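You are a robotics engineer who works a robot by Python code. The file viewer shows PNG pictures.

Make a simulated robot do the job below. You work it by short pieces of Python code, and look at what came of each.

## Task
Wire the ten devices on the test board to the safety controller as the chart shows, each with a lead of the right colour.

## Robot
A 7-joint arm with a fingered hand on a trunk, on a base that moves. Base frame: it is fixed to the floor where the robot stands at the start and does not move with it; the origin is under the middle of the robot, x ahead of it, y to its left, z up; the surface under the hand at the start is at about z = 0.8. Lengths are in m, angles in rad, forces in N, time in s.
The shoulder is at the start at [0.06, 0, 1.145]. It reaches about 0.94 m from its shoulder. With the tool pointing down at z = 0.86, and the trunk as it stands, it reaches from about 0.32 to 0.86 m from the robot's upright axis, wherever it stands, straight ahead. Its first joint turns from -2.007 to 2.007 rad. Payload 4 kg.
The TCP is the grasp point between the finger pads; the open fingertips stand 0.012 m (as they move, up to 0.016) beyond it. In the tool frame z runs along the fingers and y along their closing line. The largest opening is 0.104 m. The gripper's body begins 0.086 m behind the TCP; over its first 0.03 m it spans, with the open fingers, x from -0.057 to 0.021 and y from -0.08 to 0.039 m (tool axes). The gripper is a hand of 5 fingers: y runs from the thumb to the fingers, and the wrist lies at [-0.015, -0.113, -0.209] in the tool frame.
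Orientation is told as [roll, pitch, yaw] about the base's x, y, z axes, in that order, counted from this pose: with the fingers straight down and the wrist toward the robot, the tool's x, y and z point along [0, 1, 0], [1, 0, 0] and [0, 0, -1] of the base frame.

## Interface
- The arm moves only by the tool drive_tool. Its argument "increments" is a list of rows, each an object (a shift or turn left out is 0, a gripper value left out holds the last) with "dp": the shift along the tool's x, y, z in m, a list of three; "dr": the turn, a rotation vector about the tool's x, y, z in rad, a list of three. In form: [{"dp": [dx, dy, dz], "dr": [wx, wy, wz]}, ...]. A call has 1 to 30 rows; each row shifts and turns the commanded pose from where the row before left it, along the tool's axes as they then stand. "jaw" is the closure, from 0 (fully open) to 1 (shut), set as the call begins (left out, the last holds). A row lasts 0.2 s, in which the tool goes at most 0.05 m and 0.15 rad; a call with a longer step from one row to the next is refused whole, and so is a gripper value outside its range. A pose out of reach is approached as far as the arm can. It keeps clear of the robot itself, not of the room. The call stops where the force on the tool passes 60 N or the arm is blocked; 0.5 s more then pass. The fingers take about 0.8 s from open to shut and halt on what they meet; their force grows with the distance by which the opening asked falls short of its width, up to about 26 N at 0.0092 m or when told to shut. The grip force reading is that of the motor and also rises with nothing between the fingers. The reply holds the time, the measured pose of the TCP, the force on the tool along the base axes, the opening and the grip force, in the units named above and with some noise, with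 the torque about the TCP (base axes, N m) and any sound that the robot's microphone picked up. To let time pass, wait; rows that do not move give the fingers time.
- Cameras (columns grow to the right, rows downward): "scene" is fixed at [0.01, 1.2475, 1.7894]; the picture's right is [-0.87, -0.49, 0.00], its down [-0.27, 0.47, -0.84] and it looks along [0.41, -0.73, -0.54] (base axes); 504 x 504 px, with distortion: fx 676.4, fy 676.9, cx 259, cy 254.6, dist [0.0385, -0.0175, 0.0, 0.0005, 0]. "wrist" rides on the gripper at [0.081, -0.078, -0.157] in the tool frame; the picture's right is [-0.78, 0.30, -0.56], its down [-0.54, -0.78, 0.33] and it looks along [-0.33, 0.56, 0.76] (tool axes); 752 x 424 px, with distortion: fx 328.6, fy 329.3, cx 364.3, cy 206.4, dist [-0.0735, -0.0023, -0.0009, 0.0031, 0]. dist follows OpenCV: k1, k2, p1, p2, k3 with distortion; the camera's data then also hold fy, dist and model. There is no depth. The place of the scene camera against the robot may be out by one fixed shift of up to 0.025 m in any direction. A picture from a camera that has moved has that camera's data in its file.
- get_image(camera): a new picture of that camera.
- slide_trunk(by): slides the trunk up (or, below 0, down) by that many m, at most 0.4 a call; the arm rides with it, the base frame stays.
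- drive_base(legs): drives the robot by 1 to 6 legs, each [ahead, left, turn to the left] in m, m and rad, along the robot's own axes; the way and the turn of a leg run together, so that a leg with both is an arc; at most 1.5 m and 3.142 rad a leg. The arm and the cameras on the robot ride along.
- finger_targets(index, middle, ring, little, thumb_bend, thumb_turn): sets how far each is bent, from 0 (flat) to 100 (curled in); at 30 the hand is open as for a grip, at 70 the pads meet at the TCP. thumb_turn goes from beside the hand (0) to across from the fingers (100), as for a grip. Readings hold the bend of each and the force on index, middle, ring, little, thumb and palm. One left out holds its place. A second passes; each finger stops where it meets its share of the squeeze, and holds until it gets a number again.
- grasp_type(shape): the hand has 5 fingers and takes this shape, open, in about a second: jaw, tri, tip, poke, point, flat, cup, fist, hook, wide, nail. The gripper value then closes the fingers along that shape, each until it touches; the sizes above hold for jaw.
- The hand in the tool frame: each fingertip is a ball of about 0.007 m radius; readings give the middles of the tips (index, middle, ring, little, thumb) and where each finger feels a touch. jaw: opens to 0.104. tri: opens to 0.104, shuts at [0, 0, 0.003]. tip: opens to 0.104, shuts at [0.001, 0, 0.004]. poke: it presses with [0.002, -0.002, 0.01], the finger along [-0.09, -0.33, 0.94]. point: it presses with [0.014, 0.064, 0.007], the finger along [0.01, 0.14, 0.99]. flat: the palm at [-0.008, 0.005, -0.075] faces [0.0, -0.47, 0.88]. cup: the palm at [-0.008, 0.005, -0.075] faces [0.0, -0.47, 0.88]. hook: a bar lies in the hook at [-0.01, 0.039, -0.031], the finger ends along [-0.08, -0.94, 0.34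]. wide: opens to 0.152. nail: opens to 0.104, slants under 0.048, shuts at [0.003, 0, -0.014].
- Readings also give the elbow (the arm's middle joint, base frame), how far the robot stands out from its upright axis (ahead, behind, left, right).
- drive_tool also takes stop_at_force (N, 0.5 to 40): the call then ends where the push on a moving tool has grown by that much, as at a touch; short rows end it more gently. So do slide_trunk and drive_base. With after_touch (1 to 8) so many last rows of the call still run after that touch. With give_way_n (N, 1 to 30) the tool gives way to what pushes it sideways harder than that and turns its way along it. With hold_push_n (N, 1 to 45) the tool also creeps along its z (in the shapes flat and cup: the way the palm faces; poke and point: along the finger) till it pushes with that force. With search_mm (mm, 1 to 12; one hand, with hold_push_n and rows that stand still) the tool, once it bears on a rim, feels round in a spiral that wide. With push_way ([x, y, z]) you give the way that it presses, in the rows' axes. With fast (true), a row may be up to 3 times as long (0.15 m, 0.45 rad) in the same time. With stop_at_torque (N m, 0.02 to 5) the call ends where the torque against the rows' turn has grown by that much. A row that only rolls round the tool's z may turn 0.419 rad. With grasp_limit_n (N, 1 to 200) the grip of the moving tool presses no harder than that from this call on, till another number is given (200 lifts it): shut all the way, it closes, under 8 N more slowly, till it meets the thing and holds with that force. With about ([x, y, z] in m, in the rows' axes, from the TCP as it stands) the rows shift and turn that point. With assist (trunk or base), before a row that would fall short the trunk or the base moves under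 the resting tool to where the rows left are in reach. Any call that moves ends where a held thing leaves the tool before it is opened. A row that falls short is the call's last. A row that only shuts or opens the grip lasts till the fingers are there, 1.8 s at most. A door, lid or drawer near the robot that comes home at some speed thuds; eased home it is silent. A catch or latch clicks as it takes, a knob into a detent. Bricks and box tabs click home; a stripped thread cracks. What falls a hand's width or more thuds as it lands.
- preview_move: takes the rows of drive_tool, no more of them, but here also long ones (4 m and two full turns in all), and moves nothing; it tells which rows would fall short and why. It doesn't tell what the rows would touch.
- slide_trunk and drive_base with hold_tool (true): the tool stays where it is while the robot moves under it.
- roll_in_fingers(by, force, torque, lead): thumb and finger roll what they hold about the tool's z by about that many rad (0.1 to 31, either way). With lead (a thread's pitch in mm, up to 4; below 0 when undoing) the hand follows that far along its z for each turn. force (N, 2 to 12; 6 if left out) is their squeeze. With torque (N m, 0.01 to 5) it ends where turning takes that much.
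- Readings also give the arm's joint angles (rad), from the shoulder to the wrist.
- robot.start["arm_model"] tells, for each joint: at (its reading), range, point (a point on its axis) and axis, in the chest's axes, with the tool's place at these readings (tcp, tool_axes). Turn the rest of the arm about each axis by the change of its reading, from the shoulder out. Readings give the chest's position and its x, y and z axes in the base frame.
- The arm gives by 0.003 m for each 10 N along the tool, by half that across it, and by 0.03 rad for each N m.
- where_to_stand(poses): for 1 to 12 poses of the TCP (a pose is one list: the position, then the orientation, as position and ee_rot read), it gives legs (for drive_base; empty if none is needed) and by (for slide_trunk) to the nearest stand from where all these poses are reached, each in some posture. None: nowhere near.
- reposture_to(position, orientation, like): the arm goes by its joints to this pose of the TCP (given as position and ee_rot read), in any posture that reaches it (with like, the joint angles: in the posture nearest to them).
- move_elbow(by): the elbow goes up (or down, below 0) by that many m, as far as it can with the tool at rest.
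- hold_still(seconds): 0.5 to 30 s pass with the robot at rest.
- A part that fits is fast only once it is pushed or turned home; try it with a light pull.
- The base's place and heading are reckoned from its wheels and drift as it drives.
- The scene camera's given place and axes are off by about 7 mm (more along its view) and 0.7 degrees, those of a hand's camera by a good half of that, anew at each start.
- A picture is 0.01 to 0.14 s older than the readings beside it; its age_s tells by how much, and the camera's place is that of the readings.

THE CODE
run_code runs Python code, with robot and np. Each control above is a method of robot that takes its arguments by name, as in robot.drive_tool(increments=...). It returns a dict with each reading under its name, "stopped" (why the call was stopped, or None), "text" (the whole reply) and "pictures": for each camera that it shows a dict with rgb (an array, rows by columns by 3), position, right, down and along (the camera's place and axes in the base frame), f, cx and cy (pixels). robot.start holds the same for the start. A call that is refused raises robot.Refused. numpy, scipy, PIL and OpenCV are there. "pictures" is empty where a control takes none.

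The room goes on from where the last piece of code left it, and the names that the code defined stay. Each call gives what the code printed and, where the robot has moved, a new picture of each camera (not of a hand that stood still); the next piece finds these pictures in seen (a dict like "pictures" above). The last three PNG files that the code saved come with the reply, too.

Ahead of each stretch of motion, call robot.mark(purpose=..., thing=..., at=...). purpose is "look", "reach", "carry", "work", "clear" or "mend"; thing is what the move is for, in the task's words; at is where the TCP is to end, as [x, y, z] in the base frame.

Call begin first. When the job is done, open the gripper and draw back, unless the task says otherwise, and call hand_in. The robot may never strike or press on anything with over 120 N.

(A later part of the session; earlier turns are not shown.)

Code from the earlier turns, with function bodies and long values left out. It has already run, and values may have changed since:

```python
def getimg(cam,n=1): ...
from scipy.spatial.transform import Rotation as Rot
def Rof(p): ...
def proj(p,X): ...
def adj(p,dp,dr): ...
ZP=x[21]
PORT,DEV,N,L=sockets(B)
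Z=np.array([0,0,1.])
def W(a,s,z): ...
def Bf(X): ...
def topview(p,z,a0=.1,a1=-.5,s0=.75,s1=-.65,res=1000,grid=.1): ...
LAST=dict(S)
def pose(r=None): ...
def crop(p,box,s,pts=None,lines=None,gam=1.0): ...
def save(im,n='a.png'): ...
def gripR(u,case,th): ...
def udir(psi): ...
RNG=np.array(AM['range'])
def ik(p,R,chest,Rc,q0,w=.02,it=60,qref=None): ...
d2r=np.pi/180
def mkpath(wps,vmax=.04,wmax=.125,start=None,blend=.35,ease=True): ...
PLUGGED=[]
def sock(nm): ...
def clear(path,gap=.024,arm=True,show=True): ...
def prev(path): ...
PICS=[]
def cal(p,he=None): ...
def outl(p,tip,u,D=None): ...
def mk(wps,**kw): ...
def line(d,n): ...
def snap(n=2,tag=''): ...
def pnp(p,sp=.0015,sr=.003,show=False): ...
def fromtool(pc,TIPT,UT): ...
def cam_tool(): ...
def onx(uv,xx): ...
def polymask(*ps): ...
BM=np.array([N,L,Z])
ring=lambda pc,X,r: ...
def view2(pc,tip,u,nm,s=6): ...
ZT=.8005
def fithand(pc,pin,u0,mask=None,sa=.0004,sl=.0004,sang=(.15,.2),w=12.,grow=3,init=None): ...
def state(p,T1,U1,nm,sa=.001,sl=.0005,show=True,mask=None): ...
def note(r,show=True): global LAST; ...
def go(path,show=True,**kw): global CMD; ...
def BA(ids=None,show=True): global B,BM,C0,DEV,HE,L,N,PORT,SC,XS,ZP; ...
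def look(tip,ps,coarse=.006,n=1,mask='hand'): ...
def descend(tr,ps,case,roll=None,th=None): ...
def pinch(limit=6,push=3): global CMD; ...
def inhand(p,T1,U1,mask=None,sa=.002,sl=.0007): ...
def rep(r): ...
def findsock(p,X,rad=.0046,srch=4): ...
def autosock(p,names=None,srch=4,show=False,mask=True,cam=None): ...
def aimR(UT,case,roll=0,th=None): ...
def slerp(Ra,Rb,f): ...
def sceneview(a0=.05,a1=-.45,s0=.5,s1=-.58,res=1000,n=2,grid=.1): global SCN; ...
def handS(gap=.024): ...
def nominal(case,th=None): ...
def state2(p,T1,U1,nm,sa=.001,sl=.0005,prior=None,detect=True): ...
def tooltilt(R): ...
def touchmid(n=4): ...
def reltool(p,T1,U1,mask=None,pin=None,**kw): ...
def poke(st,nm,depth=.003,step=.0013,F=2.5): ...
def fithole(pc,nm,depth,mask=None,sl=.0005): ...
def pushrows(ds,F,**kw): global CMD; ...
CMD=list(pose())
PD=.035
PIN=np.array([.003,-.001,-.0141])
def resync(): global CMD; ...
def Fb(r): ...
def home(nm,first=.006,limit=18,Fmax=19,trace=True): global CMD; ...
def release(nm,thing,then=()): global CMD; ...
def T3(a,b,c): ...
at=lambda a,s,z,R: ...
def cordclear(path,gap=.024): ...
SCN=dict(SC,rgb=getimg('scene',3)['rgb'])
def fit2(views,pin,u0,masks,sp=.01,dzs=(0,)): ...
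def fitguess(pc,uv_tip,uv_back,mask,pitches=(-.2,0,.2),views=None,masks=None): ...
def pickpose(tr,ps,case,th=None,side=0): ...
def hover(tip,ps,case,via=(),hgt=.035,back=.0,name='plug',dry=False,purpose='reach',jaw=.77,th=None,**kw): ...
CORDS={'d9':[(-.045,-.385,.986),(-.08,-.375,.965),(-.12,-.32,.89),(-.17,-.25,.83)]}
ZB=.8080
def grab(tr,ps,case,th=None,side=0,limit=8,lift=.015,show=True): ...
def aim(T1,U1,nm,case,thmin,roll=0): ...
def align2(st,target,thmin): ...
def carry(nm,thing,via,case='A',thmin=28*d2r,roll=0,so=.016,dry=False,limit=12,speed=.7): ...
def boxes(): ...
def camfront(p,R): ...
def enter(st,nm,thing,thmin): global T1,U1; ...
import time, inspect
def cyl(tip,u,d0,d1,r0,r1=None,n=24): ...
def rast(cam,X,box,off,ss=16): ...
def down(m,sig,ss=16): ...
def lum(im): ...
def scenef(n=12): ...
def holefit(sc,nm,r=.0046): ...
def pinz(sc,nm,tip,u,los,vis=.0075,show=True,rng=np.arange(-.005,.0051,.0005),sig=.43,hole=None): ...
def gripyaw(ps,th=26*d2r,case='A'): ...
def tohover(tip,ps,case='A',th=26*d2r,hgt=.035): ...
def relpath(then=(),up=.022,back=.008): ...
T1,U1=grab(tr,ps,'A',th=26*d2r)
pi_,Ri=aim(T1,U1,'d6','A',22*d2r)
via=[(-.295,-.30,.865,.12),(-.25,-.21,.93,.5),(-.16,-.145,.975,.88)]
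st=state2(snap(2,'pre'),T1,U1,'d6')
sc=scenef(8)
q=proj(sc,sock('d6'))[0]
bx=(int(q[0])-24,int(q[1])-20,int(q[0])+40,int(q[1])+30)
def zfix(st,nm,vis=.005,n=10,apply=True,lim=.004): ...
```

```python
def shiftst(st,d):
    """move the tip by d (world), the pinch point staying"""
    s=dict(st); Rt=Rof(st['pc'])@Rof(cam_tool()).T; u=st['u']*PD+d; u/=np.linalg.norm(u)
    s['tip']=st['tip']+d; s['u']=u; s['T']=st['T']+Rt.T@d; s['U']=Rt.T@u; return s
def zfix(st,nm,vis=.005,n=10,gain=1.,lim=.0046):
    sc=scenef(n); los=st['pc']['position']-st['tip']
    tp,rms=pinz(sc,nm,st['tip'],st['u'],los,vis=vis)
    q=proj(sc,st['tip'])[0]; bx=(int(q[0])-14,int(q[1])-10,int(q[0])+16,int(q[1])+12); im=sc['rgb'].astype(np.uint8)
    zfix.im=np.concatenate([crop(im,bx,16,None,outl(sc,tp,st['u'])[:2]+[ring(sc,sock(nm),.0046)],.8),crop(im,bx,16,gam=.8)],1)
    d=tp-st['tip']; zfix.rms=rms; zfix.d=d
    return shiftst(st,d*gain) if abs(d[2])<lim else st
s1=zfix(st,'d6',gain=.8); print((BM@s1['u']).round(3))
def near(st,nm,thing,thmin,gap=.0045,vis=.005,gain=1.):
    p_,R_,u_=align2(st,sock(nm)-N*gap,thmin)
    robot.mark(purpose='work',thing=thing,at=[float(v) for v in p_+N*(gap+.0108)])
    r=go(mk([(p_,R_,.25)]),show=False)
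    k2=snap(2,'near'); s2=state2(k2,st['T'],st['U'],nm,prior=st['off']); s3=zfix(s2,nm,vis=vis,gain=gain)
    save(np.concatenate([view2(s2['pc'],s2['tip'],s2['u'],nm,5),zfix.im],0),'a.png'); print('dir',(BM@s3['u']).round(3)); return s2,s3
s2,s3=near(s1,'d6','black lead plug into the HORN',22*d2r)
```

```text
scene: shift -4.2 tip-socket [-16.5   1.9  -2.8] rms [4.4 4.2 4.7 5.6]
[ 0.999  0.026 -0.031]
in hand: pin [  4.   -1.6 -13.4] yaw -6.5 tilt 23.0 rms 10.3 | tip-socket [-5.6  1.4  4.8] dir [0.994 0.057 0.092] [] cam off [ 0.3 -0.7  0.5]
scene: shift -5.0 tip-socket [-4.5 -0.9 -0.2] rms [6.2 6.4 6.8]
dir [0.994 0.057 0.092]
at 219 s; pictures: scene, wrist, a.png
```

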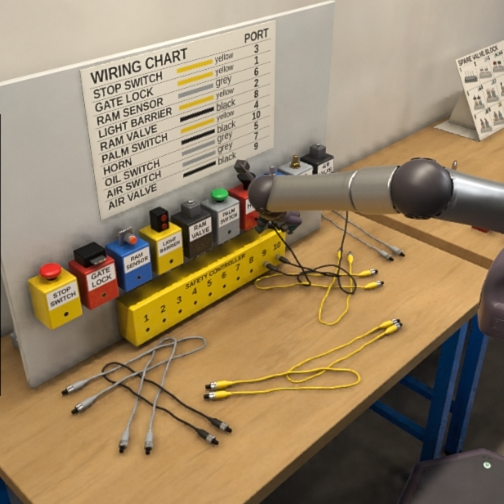

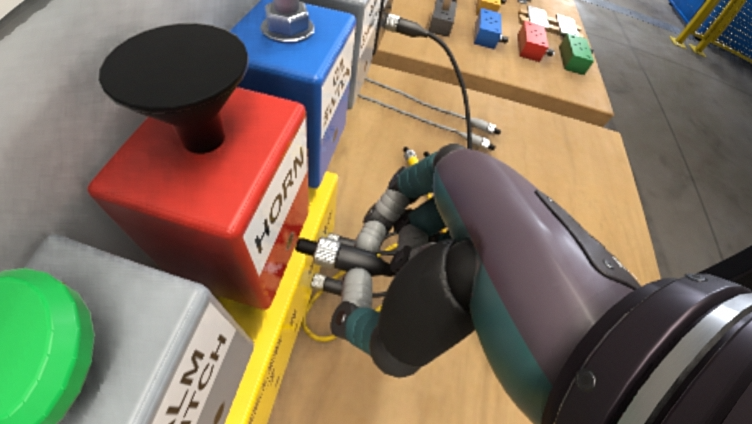

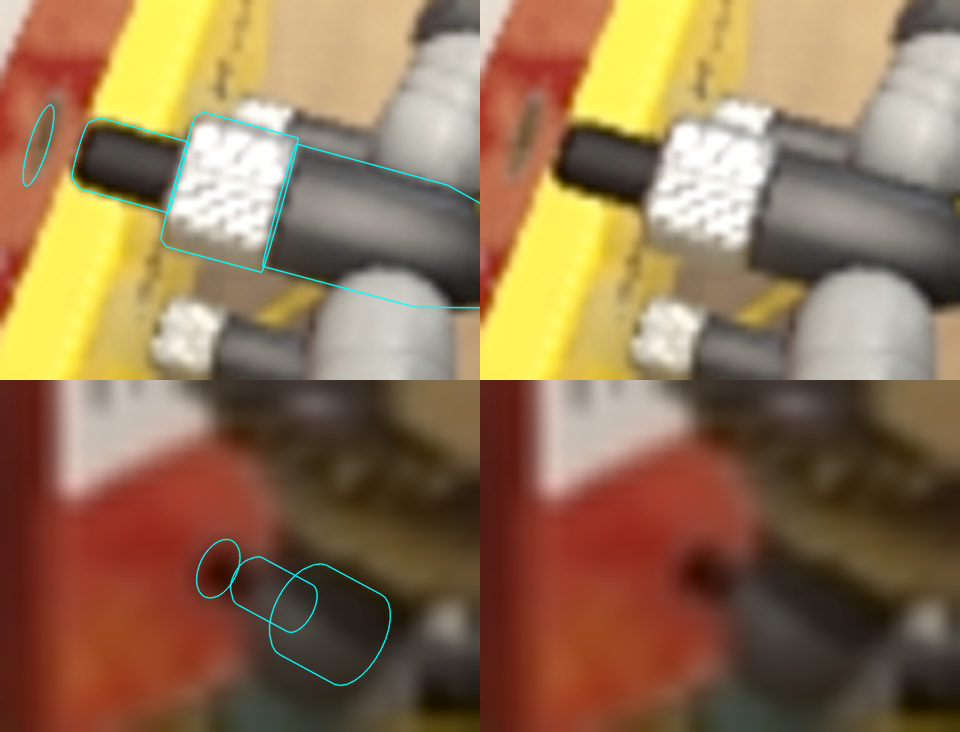

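```python
tipx,ux=fromtool(s2['pc'],s1['T'],s1['U']); print(((Bf(tipx)-Bf(sock('d6')))*1000).round(1),(BM@ux).round(3))
s3=dict(s2,tip=sock('d6')+BM.T@np.array([-.004,0,0.0003]),T=s1['T'],U=s1['U'])
r=poke(s3,'d6',depth=.0035,F=3.5)
k3=snap(1,'push'); c0=adj(cal(k3),*s2['off']); t3,u3,v=fithole(c0,'d6',.003); save(view2(c0,t3,u3,'d6',5),'a.png')
```

```text
[-4.9 -0.2  1.2] [ 1.     0.    -0.009]
t 221.2 B [ -30.2 -130.2  971.6] F [-1.3 -0.  -0.8] gap 0.0078 ff [7.4, 0.1, 0.0, 0.1, 7.3]  touch [(0, [4.2, 5.8, -12.9]), (4, [3.2, -7.4, -15.1])] 
depth 0.7  side -1.2  yaw -0.1 pitch -1.9 rms 9.0
at 221 s; pictures: scene, wrist, a.png
```

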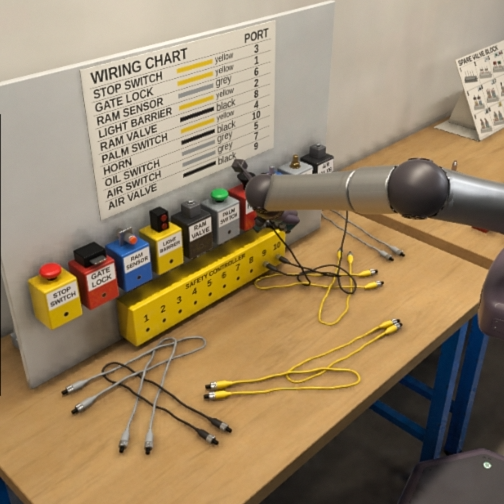

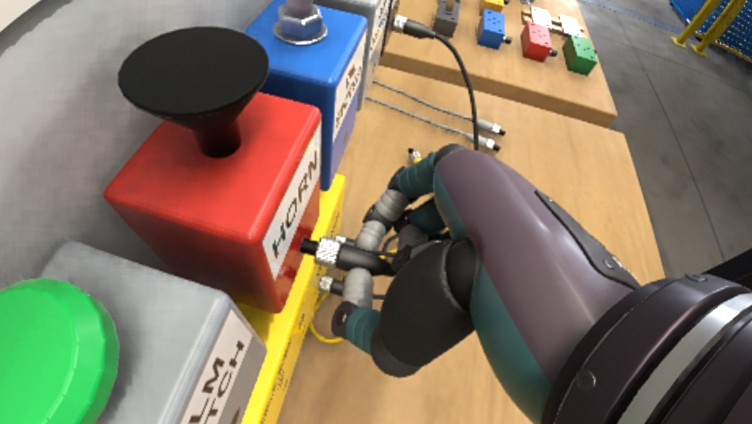

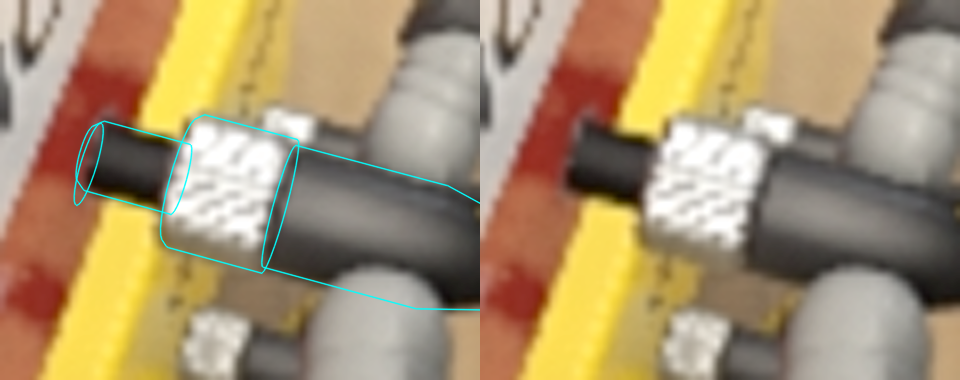

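```python
ok=home('d6',first=.005); print(ok)
k3=snap(1,'home'); c0=adj(cal(k3),*s2['off']); t3,u3,v=fithole(c0,'d6',.009); save(view2(c0,t3,u3,'d6',5),'a.png')
```

```text
push t 222.7 B [ -23.9 -129.3  972.6] F [-3.7 -0.1 -0.6] ff [18.6, 0.0] 19.8 x 0.003 0.0022  
  push t 223.9 B [ -22.9 -130.1  971.7] F [-9.5  0.8 -0.1] ff [18.7, 0.0] 19.7 x 0.003 0.0012  
  push t 225.0 B [ -18.1 -129.9  973.6] F [-10.9   0.7   0.4] ff [18.3, 0.0] 19.5 x 0.0029 0.0012  SNAP
True
depth 8.4  side -0.9  yaw -3.2 pitch -13.8 rms 7.4
at 225 s; pictures: scene, wrist, a.png
```

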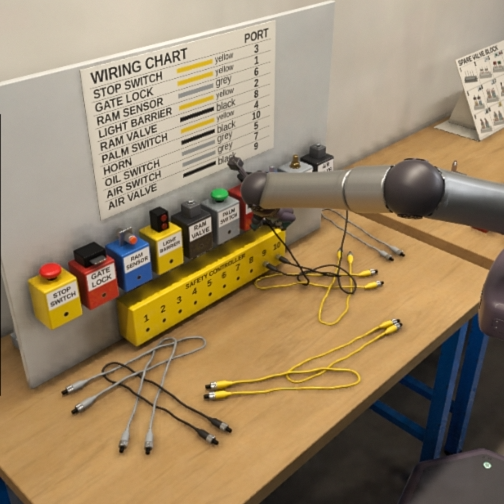

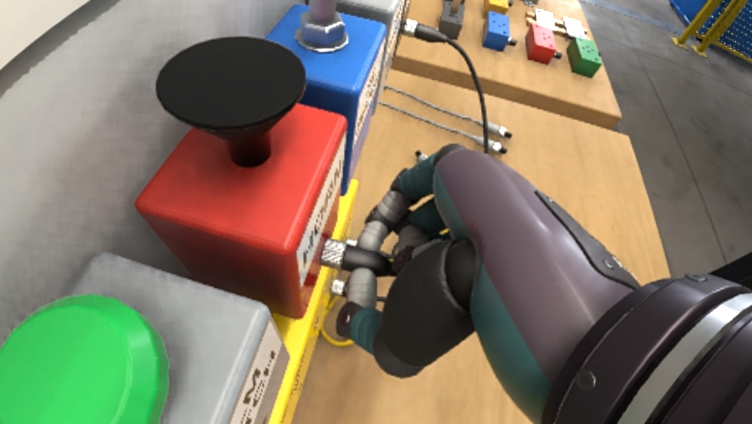

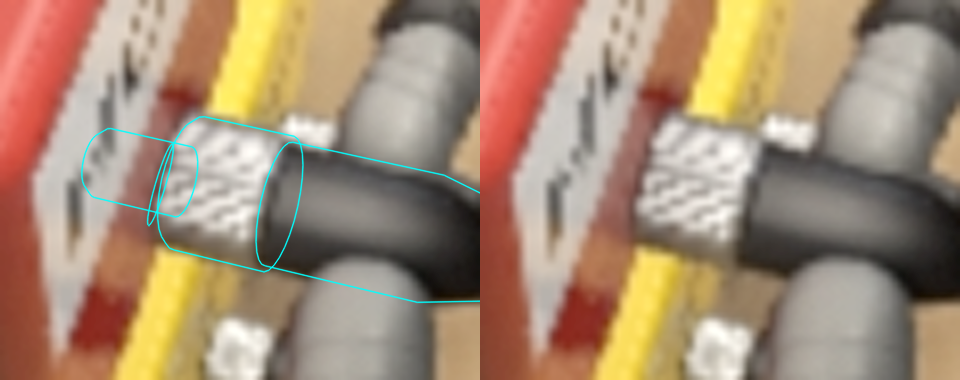

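```python
print(LAST['joint angles'],LAST['trunk travel left (down, up)'],LAST['chest position'],LAST['chest axes'],LAST['robot x, y, heading'],LAST['stands out'],LAST['elbow'])
save(sceneview(a0=.12,a1=-.45,s0=.55,s1=-.62,res=1200,n=6,grid=.05),'a.png')
save(crop(SCN['rgb'],(230,160,430,350),5,gam=.9),'b.png')
```

```text
[-0.84, 1.218, -1.037, 1.206, 0.173, 1.038, 2.253] [-0.723, 0.267] [0.0011, 0.0023, 1.1424] [[1.0, 0.0001, -0.0005], [-0.0001, 1.0, -0.0021], [0.0005, 0.0021, 1.0]] [-0.0, 0.0004, 0.002] [0.693, 0.276, 0.327, 0.276] [0.2777, 0.2451, 1.2602]
at 225 s; pictures: a.png, b.png
```

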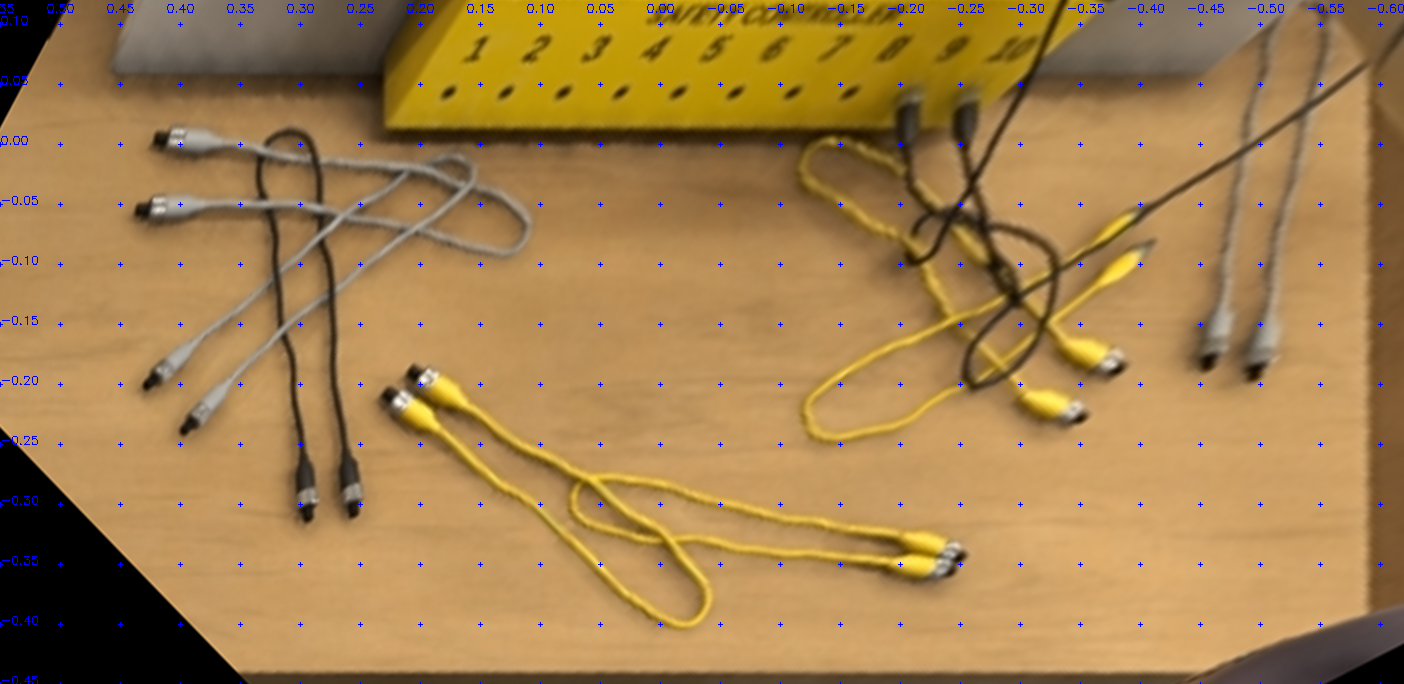

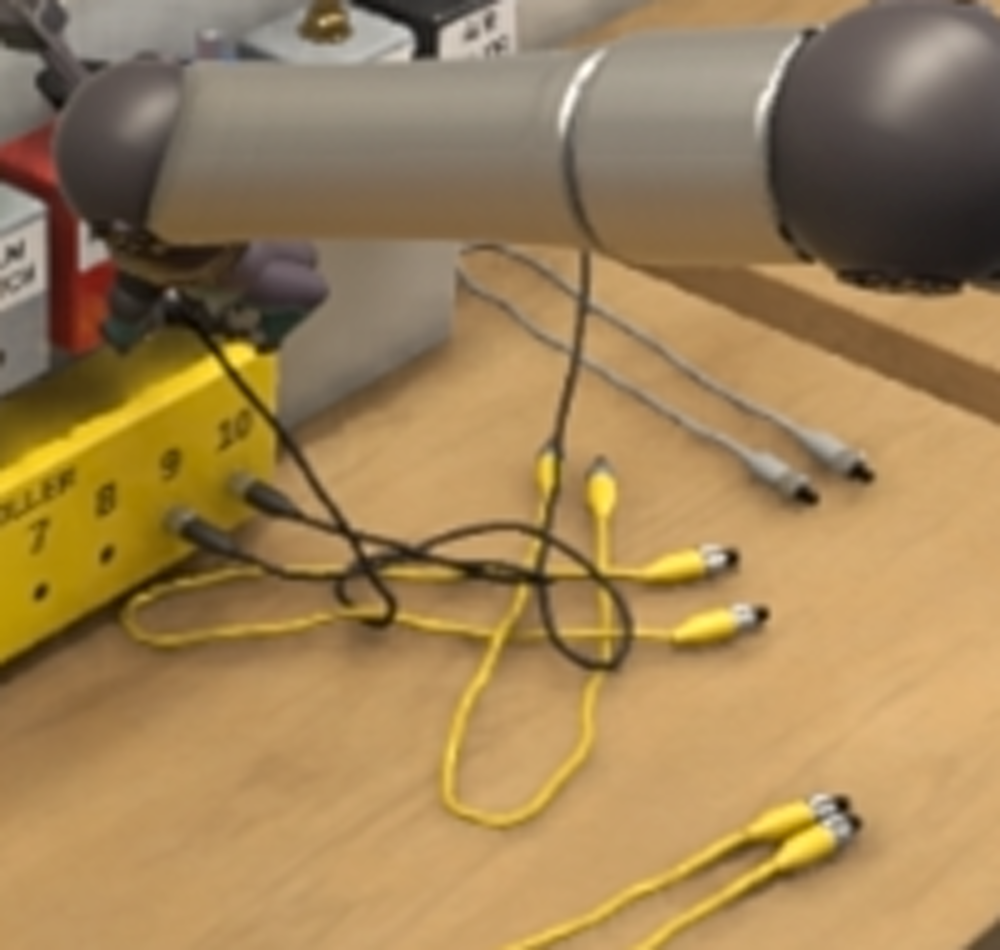

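```python
RC0=np.eye(3)
def stand(s0,dz=0,hd=0.,a0=-.66):
    return W(a0,s0,1.1424+dz),Rot.from_rotvec(Z*hd).as_matrix()
print(Bf(np.array([0,0,0.])))
def allik(p,R,ch,Rc,n=24,seed=0):
    rs=np.random.RandomState(seed); out=[]
    for i in range(n):
        q0=RNG[:,0]+(RNG[:,1]-RNG[:,0])*rs.uniform(.1,.9,7); q0[1]=rs.uniform(.3,1.4); q0[3]=rs.uniform(.8,2.); q0[0]*=.6; q0[2]*=.6
        q,e,pts=ik(p,R,ch,Rc,q0,w=0,it=40)
        if e<.001:
            m=np.minimum(q-RNG[:,0],RNG[:,1]-q).min(); out.append((m,q,pts))
    return sorted(out,key=lambda o:-o[0])
t0=time.time()
for (a_,s_,psd) in [(-.34,-.248,-100),(-.25,0.,-100),(-.25,0.,-70),(-.25,0.,-130)]:
    pg,Rg=pickpose(W(a_,s_,ZP),psd*d2r,'A',26*d2r)
    for s0 in(-.348,0.02):
        for dz in(0,.2):
            o=allik(pg,Rg,*stand(s0,dz),n=30); o=[x for x in o if x[2][3][2]>1.0]
            nf=[x for x in o if x[1][5]>0][:1]; fl=[x for x in o if x[1][5]<0][:1]
            print((a_,s_,psd),s0,dz,len(o),[(round(x[0],2),x[1].round(2).tolist()) for x in nf+fl])
print(time.time()-t0)
```

```text
[-0.664 -0.346  0.   ]
(-0.34, -0.248, -100) -0.348 0 24 [(np.float64(0.84), [0.04, 1.14, 0.32, 1.65, -0.22, 1.17, -2.16]), (np.float64(0.44), [-0.72, 1.27, -0.67, 1.65, -2.43, -1.35, 0.25])]
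(-0.34, -0.248, -100) -0.348 0.2 28 [(np.float64(0.88), [0.05, 1.71, 0.36, 1.2, -0.44, 1.09, -2.13]), (np.float64(0.7), [-0.66, 1.81, -0.63, 1.2, -2.17, -1.29, 0.28])]
(-0.34, -0.248, -100) 0.02 0 29 [(np.float64(0.59), [1.15, 1.25, 0.63, 1.7, -1.13, 1.41, -2.4]), (np.float64(0.6), [-0.17, 1.65, -1.14, 1.7, -2.27, -1.21, -0.66])]
(-0.34, -0.248, -100) 0.02 0.2 30 [(np.float64(0.57), [0.97, 1.71, 0.41, 1.26, -1.18, 1.2, -2.43]), (np.float64(0.69), [-0.02, 2.0, -0.94, 1.26, -2.17, -1.09, -0.37])]
(-0.25, 0.0, -100) -0.348 0 24 [(np.float64(0.19), [-0.44, 1.61, 0.24, 0.44, 0.05, 1.82, -2.05]), (np.float64(0.13), [-0.59, 1.62, -0.47, 0.44, -2.41, -1.87, 0.94])]
(-0.25, 0.0, -100) -0.348 0.2 0 []
(-0.25, 0.0, -100) 0.02 0 27 [(np.float64(0.62), [0.28, 1.19, 0.27, 1.46, -0.38, 1.32, -2.38]), (np.float64(0.37), [-0.45, 1.4, -0.82, 1.46, -2.49, -1.43, 0.02])]
(-0.25, 0.0, -100) 0.02 0.2 28 [(np.float64(0.69), [0.33, 1.77, 0.42, 0.99, -0.67, 1.3, -2.31]), (np.float64(0.63), [-0.36, 1.91, -0.82, 0.99, -2.23, -1.38, 0.14])]
(-0.25, 0.0, -70) -0.348 0 25 [(np.float64(0.22), [-0.6, 1.53, 0.08, 0.59, -0.07, 1.79, -2.43]), (np.float64(0.18), [-0.78, 1.57, -0.51, 0.6, -2.66, -1.83, 0.53])]
(-0.25, 0.0, -70) -0.348 0.2 0 []
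(-0.25, 0.0, -70) 0.02 0 30 [(np.float64(0.66), [0.38, 1.21, 0.55, 1.69, -0.93, 1.34, -2.33]), (np.float64(0.63), [-0.9, 1.7, -1.19, 1.69, -2.17, -1.38, -0.57])]
(-0.25, 0.0, -70) 0.02 0.2 27 [(np.float64(0.67), [0.28, 1.73, 0.45, 1.25, -1.08, 1.22, -2.34]), (np.float64(0.69), [0.22, 1.7, 0.36, 1.25, 2.17, -1.16, 0.77])]
(-0.25, 0.0, -130) -0.348 0 28 [(np.float64(0.46), [-0.21, 1.53, 0.45, 0.65, 0.07, 1.55, -1.69]), (np.float64(0.32), [-0.5, 1.53, -0.46, 0.66, -2.18, -1.69, 1.19])]
(-0.25, 0.0, -130) -0.348 0.2 0 []
(-0.25, 0.0, -130) 0.02 0 28 [(np.float64(0.64), [0.3, 1.22, 0.06, 1.32, 0.06, 1.36, -2.33]), (np.float64(0.46), [-0.16, 1.37, -0.69, 1.32, -2.41, -1.55, 0.38])]
(-0.25, 0.0, -130) 0.02 0.2 28 [(np.float64(0.69), [0.36, 1.78, 0.21, 0.82, -0.14, 1.32, -2.27]), (np.float64(0.53), [-0.05, 1.88, -0.68, 0.82, -2.22, -1.48, 0.49])]
6.532474517822266
at 225 s; pictures: none, as the robot has not moved
```

```python
print([(p_['id'],p_['tag']) for p_ in PICS[-14:]], ZT)
pw=[p_ for p_ in PICS if p_['tag']=='pre'][-1]; pcw=st['pc']
ims=[]
for z in(.803,.815):
    a=topview(pcw,z,a0=.02,a1=-.14,s0=-.06,s1=-.26,res=3000,grid=.02); b=topview(SCN,z,a0=.02,a1=-.14,s0=-.06,s1=-.26,res=3000,grid=.02)
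    ims.append(np.concatenate([a,b],1))
save(np.concatenate(ims,0),'a.png')
pl=[p_ for p_ in PICS if p_['tag']=='lift'][-1]; autosock(pl); pcl=pnp(pl)
ims=[topview(pcl,z,a0=.02,a1=-.14,s0=-.06,s1=-.26,res=3000,grid=.02) for z in(.803,.815)]
save(np.concatenate(ims,1),'b.png')
```

```text
[(69, 'push'), (70, 'now'), (71, 'push'), (72, 'push'), (73, 'push'), (74, 'home'), (75, 'after release'), (76, 'hover'), (77, 'touch'), (78, 'lift'), (79, 'pre'), (80, 'near'), (81, 'push'), (82, 'home')] 0.8005
at 225 s; pictures: a.png, b.png
```

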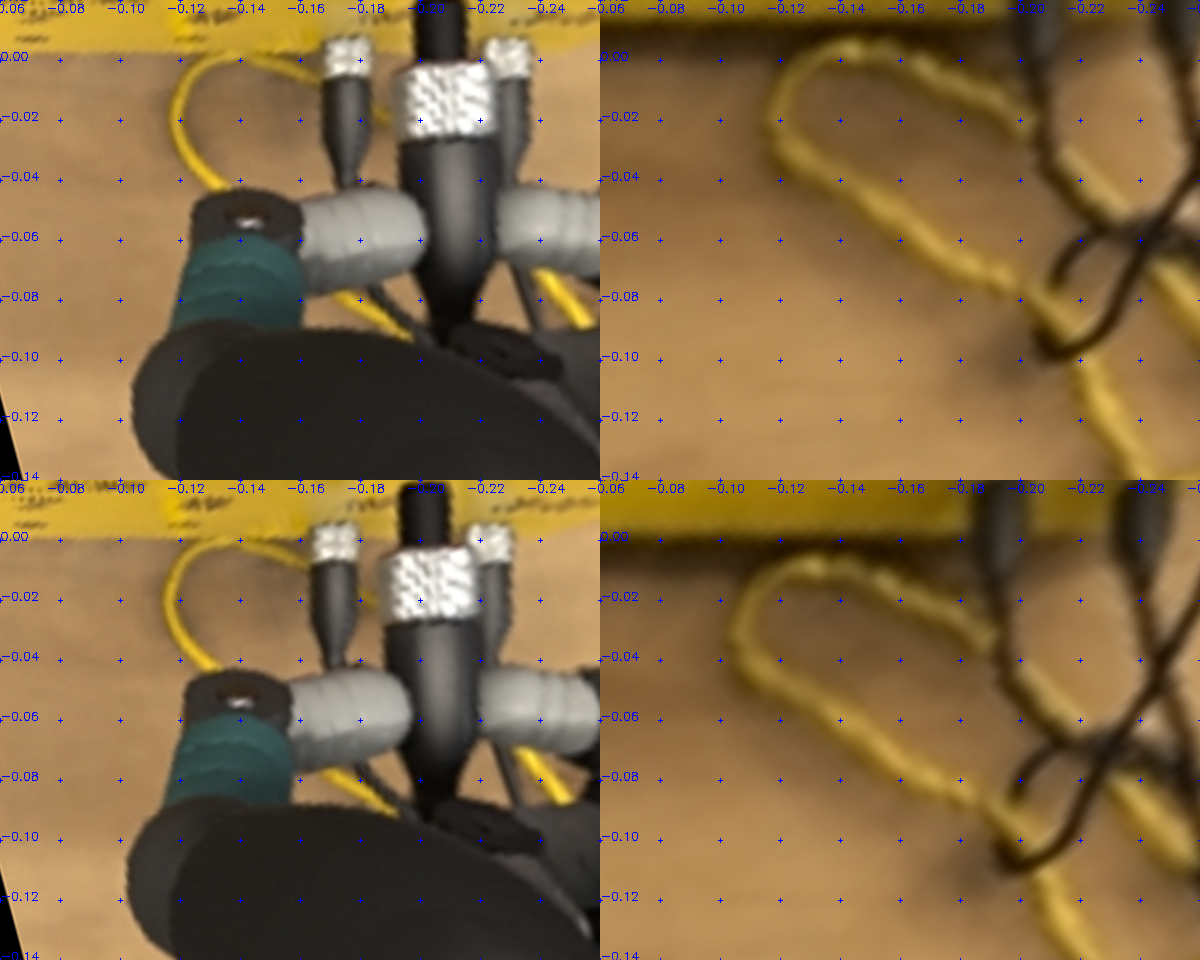

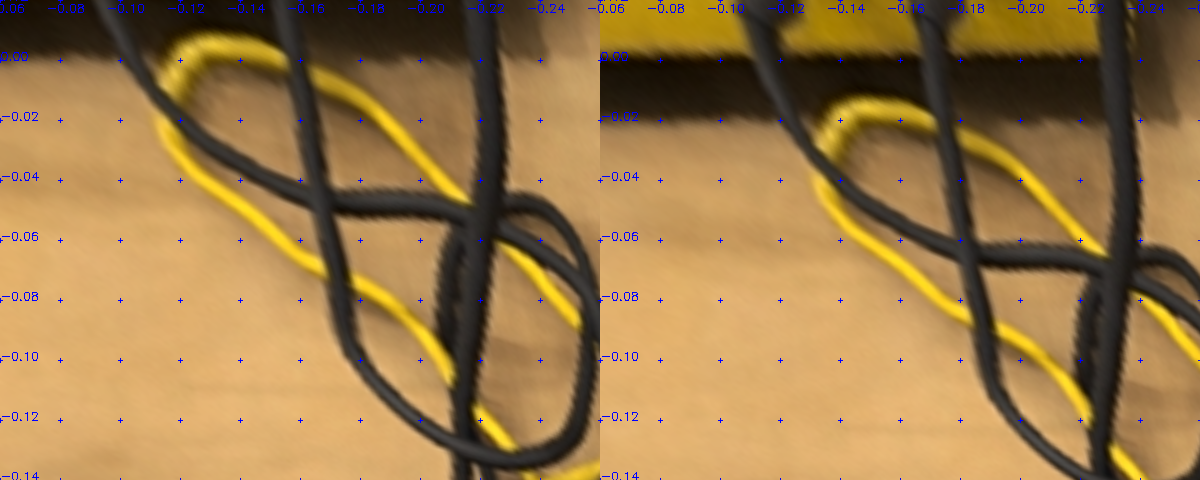

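```python
CORDS['d6']=[(-.045,-.128,.986),(-.058,-.14,.95),(-.075,-.17,.88),(-.10,-.20,.815)]
CORDS['p9']=[(-.045,-.160,.845),(-.075,-.165,.835),(-.11,-.2,.83)]
def Rgrip(ps,th,roll=0,case='A'):
    u=udir(ps); return Rot.from_rotvec(u*roll*(1 if case=='A' else -1)).as_matrix()@gripR(u,case,th)
Rd=Rgrip(0,36*d2r,3*d2r); IDX=np.array([.006,.059,.003])
Xf=W(-.024,-.133,ZT+.007); pd_=Xf-Rd@IDX; print(Bf(pd_),Bf(pd_+Rd@np.array([0,-.06,.002])),camfront(pd_,Rd))
SHAPE='tip'
c_=pose()[0]; 
path=mkpath([(W(-.085,-.045,.99),Rgrip(0,32*d2r),.8),(W(-.09,-.045,.90),Rd,.8),(pd_-Rd[:,2]*.028+L*.003,Rd,.5),(pd_,Rd,.5)],start=(c_+Z*.022-N*.009,CMD[1]))
PLUGGED.append('d6'); clear(path[3:],gap=.104); cordclear(path[3:],gap=.104); SHAPE='nail'
prev([tuple(CMD)]+path)
```

```text
[-0.0306 -0.074   0.8095] [-0.0294 -0.014   0.811 ] -0.04246537428640479
rows 11 near(d,row,sphere/52): {'ctrl': (0.021, 11, 0), 'table': (-0.004, 11, 7), 'p9': (-0.005, 11, 10), 'd6': (0.01, 0, 7)} ik 0.0 q [-0.75  1.39 -0.59  1.12 -0.32  0.83  2.87]
   cords {'d6': (0.009, 0, 7), 'p9': (-0.004, 10, 10)}
preview: every row is in reach
fingertips at the last pose, as now bent (base frame): [[0.672, 0.096, 0.823], [0.641, 0.115, 0.853], [0.624, 0.121, 0.848], [0.613, 0.127, 0.845], [0.675, 0.119, 0.824]]
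at 225 s; pictures: scene, wrist
```

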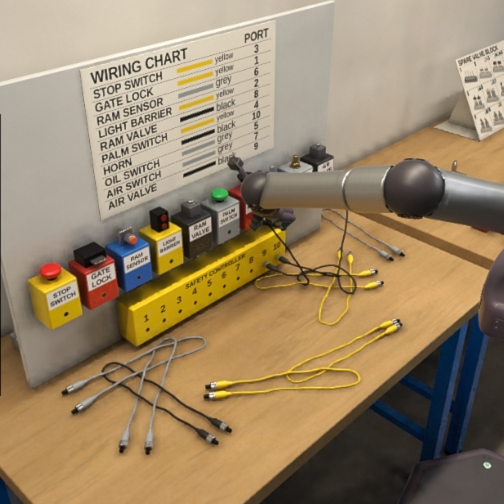

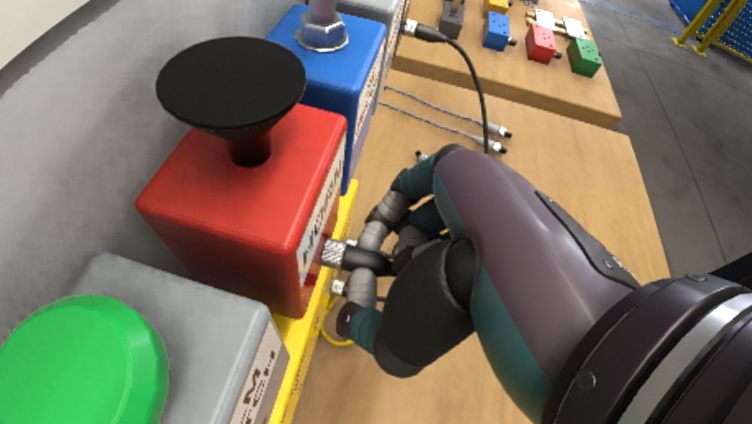

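```python
r=release('d6','black lead plug in the HORN',then=[(W(-.05,-.09,1.0),CMD[1],.7),(W(-.075,-.04,.995),Rgrip(0,31*d2r),.7)])
kk=snap(1,'after release')
Rd=Rgrip(0,36*d2r,4*d2r); pd_=Xf-Rd@IDX
robot.mark(purpose='reach',thing='loop of the yellow lead woven under the black cords',at=[float(v) for v in pd_])
r=go(mk([(W(-.088,-.045,.91),Rd,.8),(pd_-Rd[:,2]*.028+L*.003,Rd,.5)]),jaw=0)
print(np.array(r['fingertips']).round(4)); p=snap(2,'loop'); autosock(p); pc=pnp(p,show=True)
save(topview(pc,.8027,a0=.03,a1=-.12,s0=-.04,s1=-.24,res=3500,grid=.02),'a.png'); save(crop(kk,(280,120,460,300),4,gam=.8),'b.png')
```

```text
unloaded F [ 2.7 -1.2 -0.2]
t 230.0 B [-77.9 -39.2 994.1] F [0.4 0.6 0. ] gap 0.0248 ff [0.1, 0.1, 0.0, 0.1, 0.0]  
   off by [-2.9  0.8 -0.9] mm 0.004 rad q [-1.052, 1.194, -1.063, 1.222, 0.15, 1.129, 2.361]
t 233.1 B [-45.3 -72.  834.4] F [ 1.3  0.3 -0.2] gap 0.0975 ff [0.0, 0.0, 0.0, 0.0, 0.0]  
[[-0.0004  0.0595  0.0016]
 [-0.0079 -0.0037 -0.0464]
 [-0.0252 -0.0069 -0.0555]
 [-0.0353 -0.0082 -0.0619]
 [-0.0003 -0.0583  0.0019]]
pnp 3 shift [ 0.42  0.07 -0.37] turn [ 0.9 -0.4 -1.1] rms px 0.03
at 233 s; pictures: scene, wrist, a.png, b.png
```

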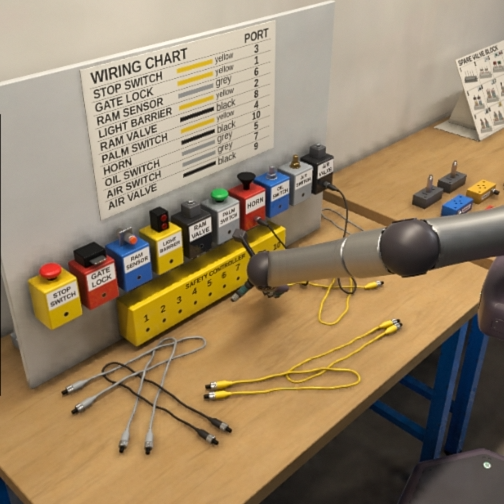

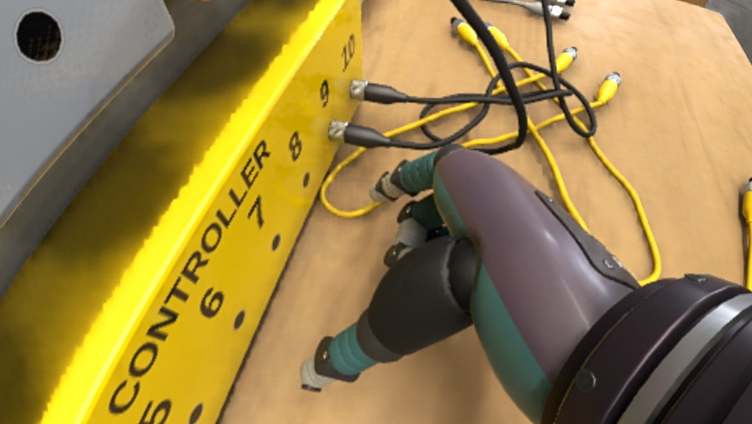

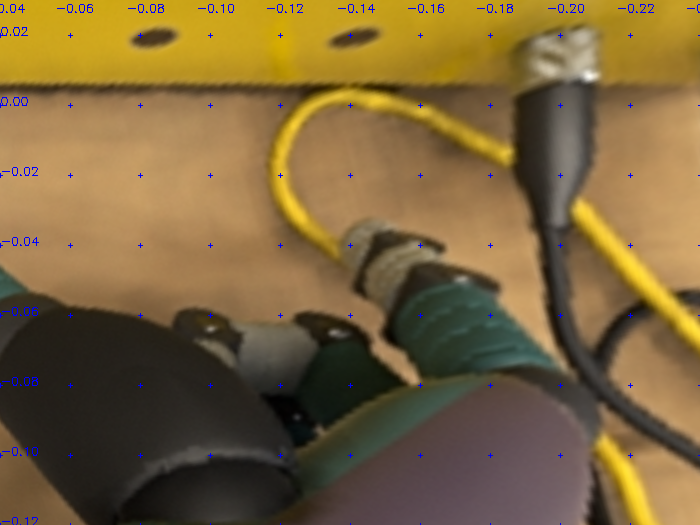

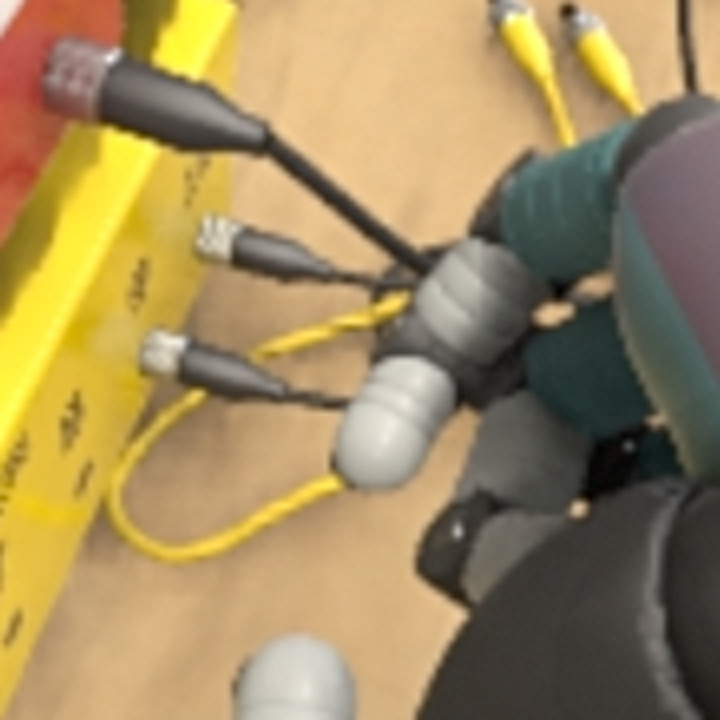

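```python
IDX=np.array([-.0004,.0595,.0016]); Xf=W(-.020,-.134,ZT+.007); pd_=Xf-Rd@IDX
r=go(mk([(pd_+Z*.007,Rd,.4)]),show=False)
r=go(line(-Z*.009,6),stop_at_force=2.); p_,R_=pose(); print(Bf(p_+R_@np.array(r['fingertips'][0])),Bf(p_+R_@np.array(r['fingertips'][4])))
resync()
k1=snap(1,'in loop'); save(crop(k1,(280,140,440,260),5,gam=.8),'a.png')
```

```text
t 238.0 B [-19.4 -74.8 812.4] F [-0.6  0.4  0.3] gap 0.0975 ff [0.0, 0.1, 0.0, 0.0, 0.0]  
[-0.0187 -0.134   0.8067] [-0.0186 -0.0165  0.8148]
at 238 s; pictures: scene, wrist, a.png
```

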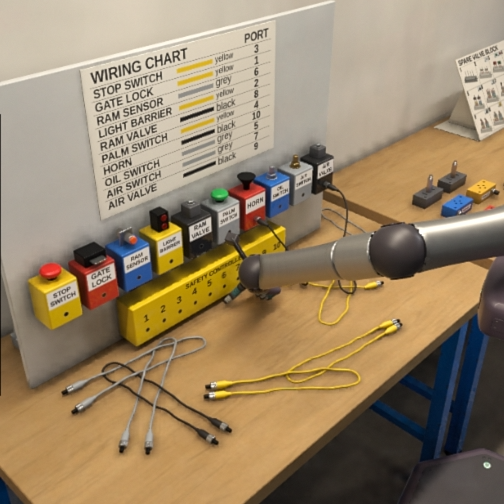

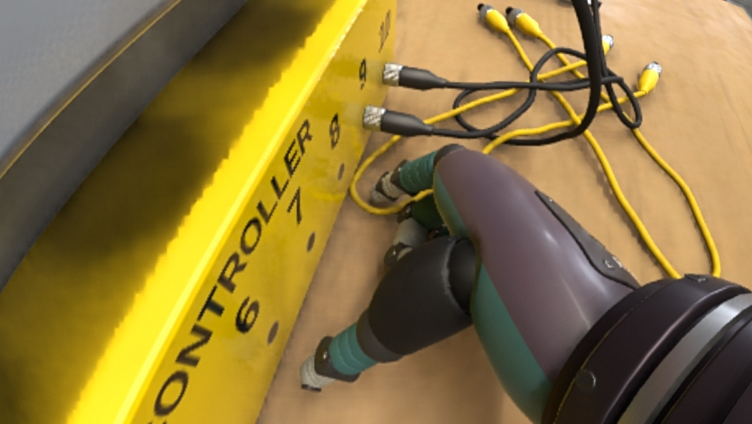

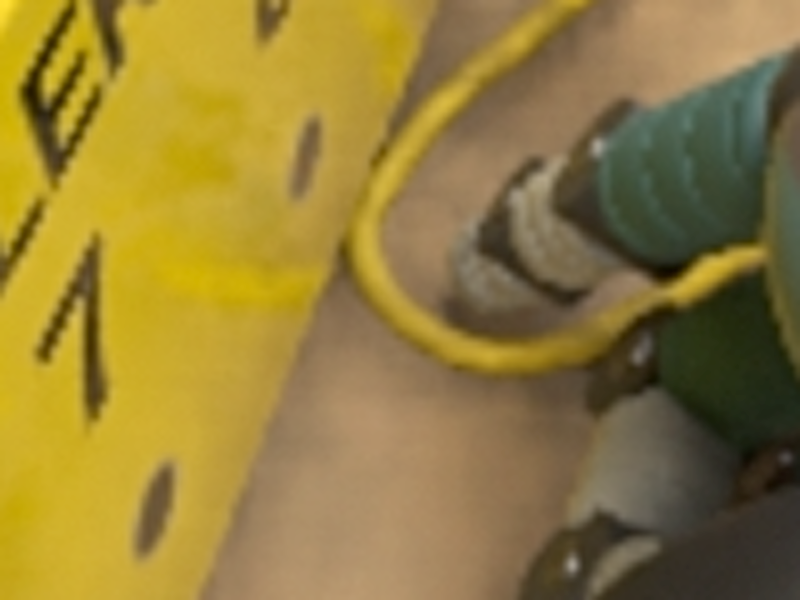

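```python
dvec=W(-.095,-.015,0)-W(-.019,-.134,0)
robot.mark(purpose='work',thing='draw the yellow lead out from under the black cords',at=[float(v) for v in CMD[0]+dvec])
path=[tuple(CMD)]*2+mk([(CMD[0]+dvec*.25-N*.004,CMD[1],.22),(CMD[0]+dvec,CMD[1],.35)])
R=CMD[1]; r=go(path,hold_push_n=2.5,push_way=[float(v) for v in R.T@-Z])
p_,R_=pose(); print(Bf(p_+R_@np.array(r['fingertips'][0])))
k1=snap(1,'dragged'); save(crop(k1,(280,140,440,260),5,gam=.8),'a.png')
```

```text
t 241.9 B [-93.9  44.9 813.6] F [ 1.5 -1.1  4.6] gap 0.0977 ff [4.7, 0.1, 0.0, 0.0, 0.0]  touch [(0, [-4.8, 57.3, 9.4])] 
[-0.0902 -0.0056  0.8065]
at 242 s; pictures: scene, wrist, a.png
```

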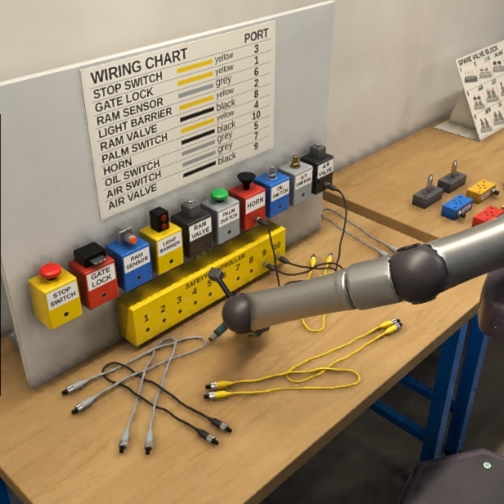

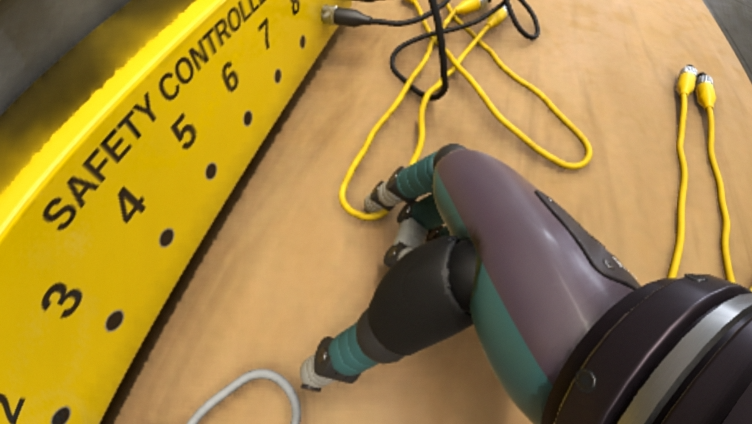

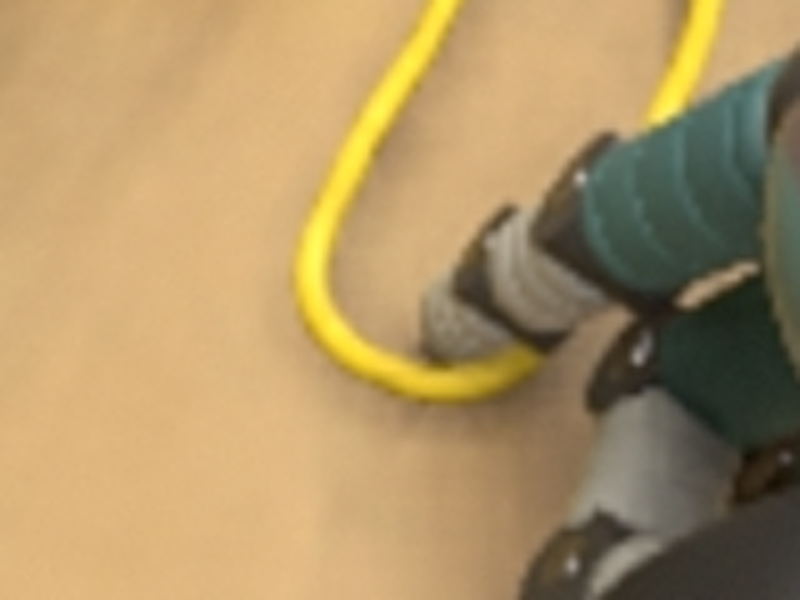

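```python
Rn=Rgrip(0,22*d2r,0); apex=W(-.086,.012,ZB)
pn=apex-Rn@PIN
robot.mark(purpose='reach',thing='loop of the yellow lead',at=[float(v) for v in pn])
r=go(mk([(CMD[0]+Z*.003-L*.012,CMD[1],.6),(pn+Z*.014,Rn,.6)]),jaw=.82); rep(r)
p=snap(2,'loop'); autosock(p); pc=pnp(p,show=True)
save(topview(pc,.8027,a0=-.03,a1=-.15,s0=.07,s1=-.09,res=4000,grid=.01),'a.png')
p_,R_=pose(); print([Bf(p_+R_@np.array(r['fingertips'][i])) for i in(0,4)])
```

```text
t 243.8 B [-84.   11.8 806.6] F [-0.1  0.1  1.2] gap 0.0179 ff [0.1, 0.0, 0.0, 0.1, 0.0]  
      tips [  2.8  12.9 -15.3   1.8 -16.5 -16.6]
pnp 6 shift [ 0.89 -2.28  0.93] turn [-1.1 -0.4 -0.3] rms px 0.09
[array([-0.0872, -0.0013,  0.8217]), array([-0.0886,  0.0281,  0.8228])]
at 244 s; pictures: scene, wrist, a.png
```

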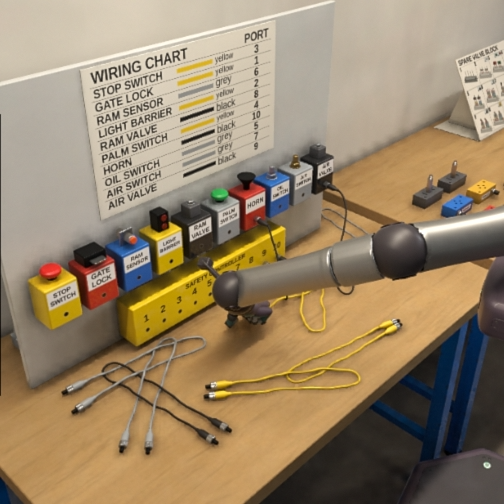

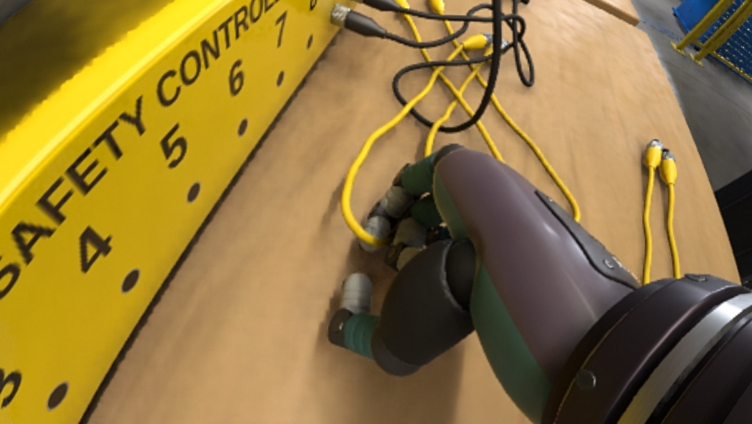

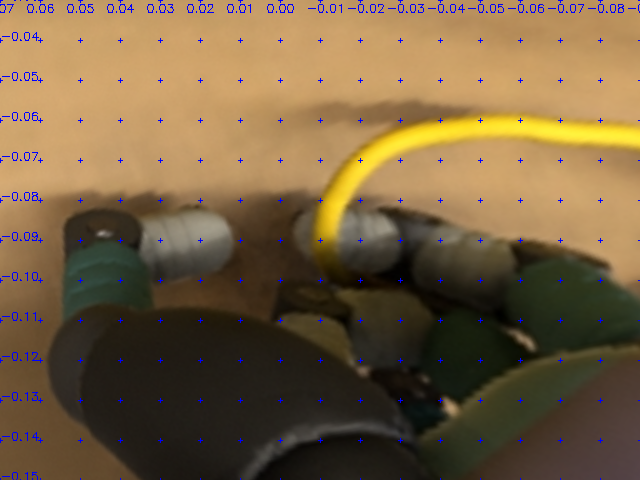

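```python
pt=W(-.10,.10,.835)
robot.mark(purpose='work',thing='draw the yellow lead out from under the black cords',at=[float(v) for v in pt])
path=[tuple(CMD)]*3+mk([(pt,CMD[1],.3)])[1:]
r=go(path,jaw=1,grasp_limit_n=6); rep(r)
sc=getimg('scene',4); save(crop(sc,(200,200,420,360),5,gam=.9),'a.png')
```

```text
t 247.6 B [-99.6 100.6 833.4] F [ 0.  -0.9  0.5] gap 0.0 ff [0.1, 0.0, 0.1, 0.0, 0.0]  
      tips [  3.3   4.  -14.4   3.4  -9.  -15.6]
at 248 s; pictures: scene, wrist, a.png
```

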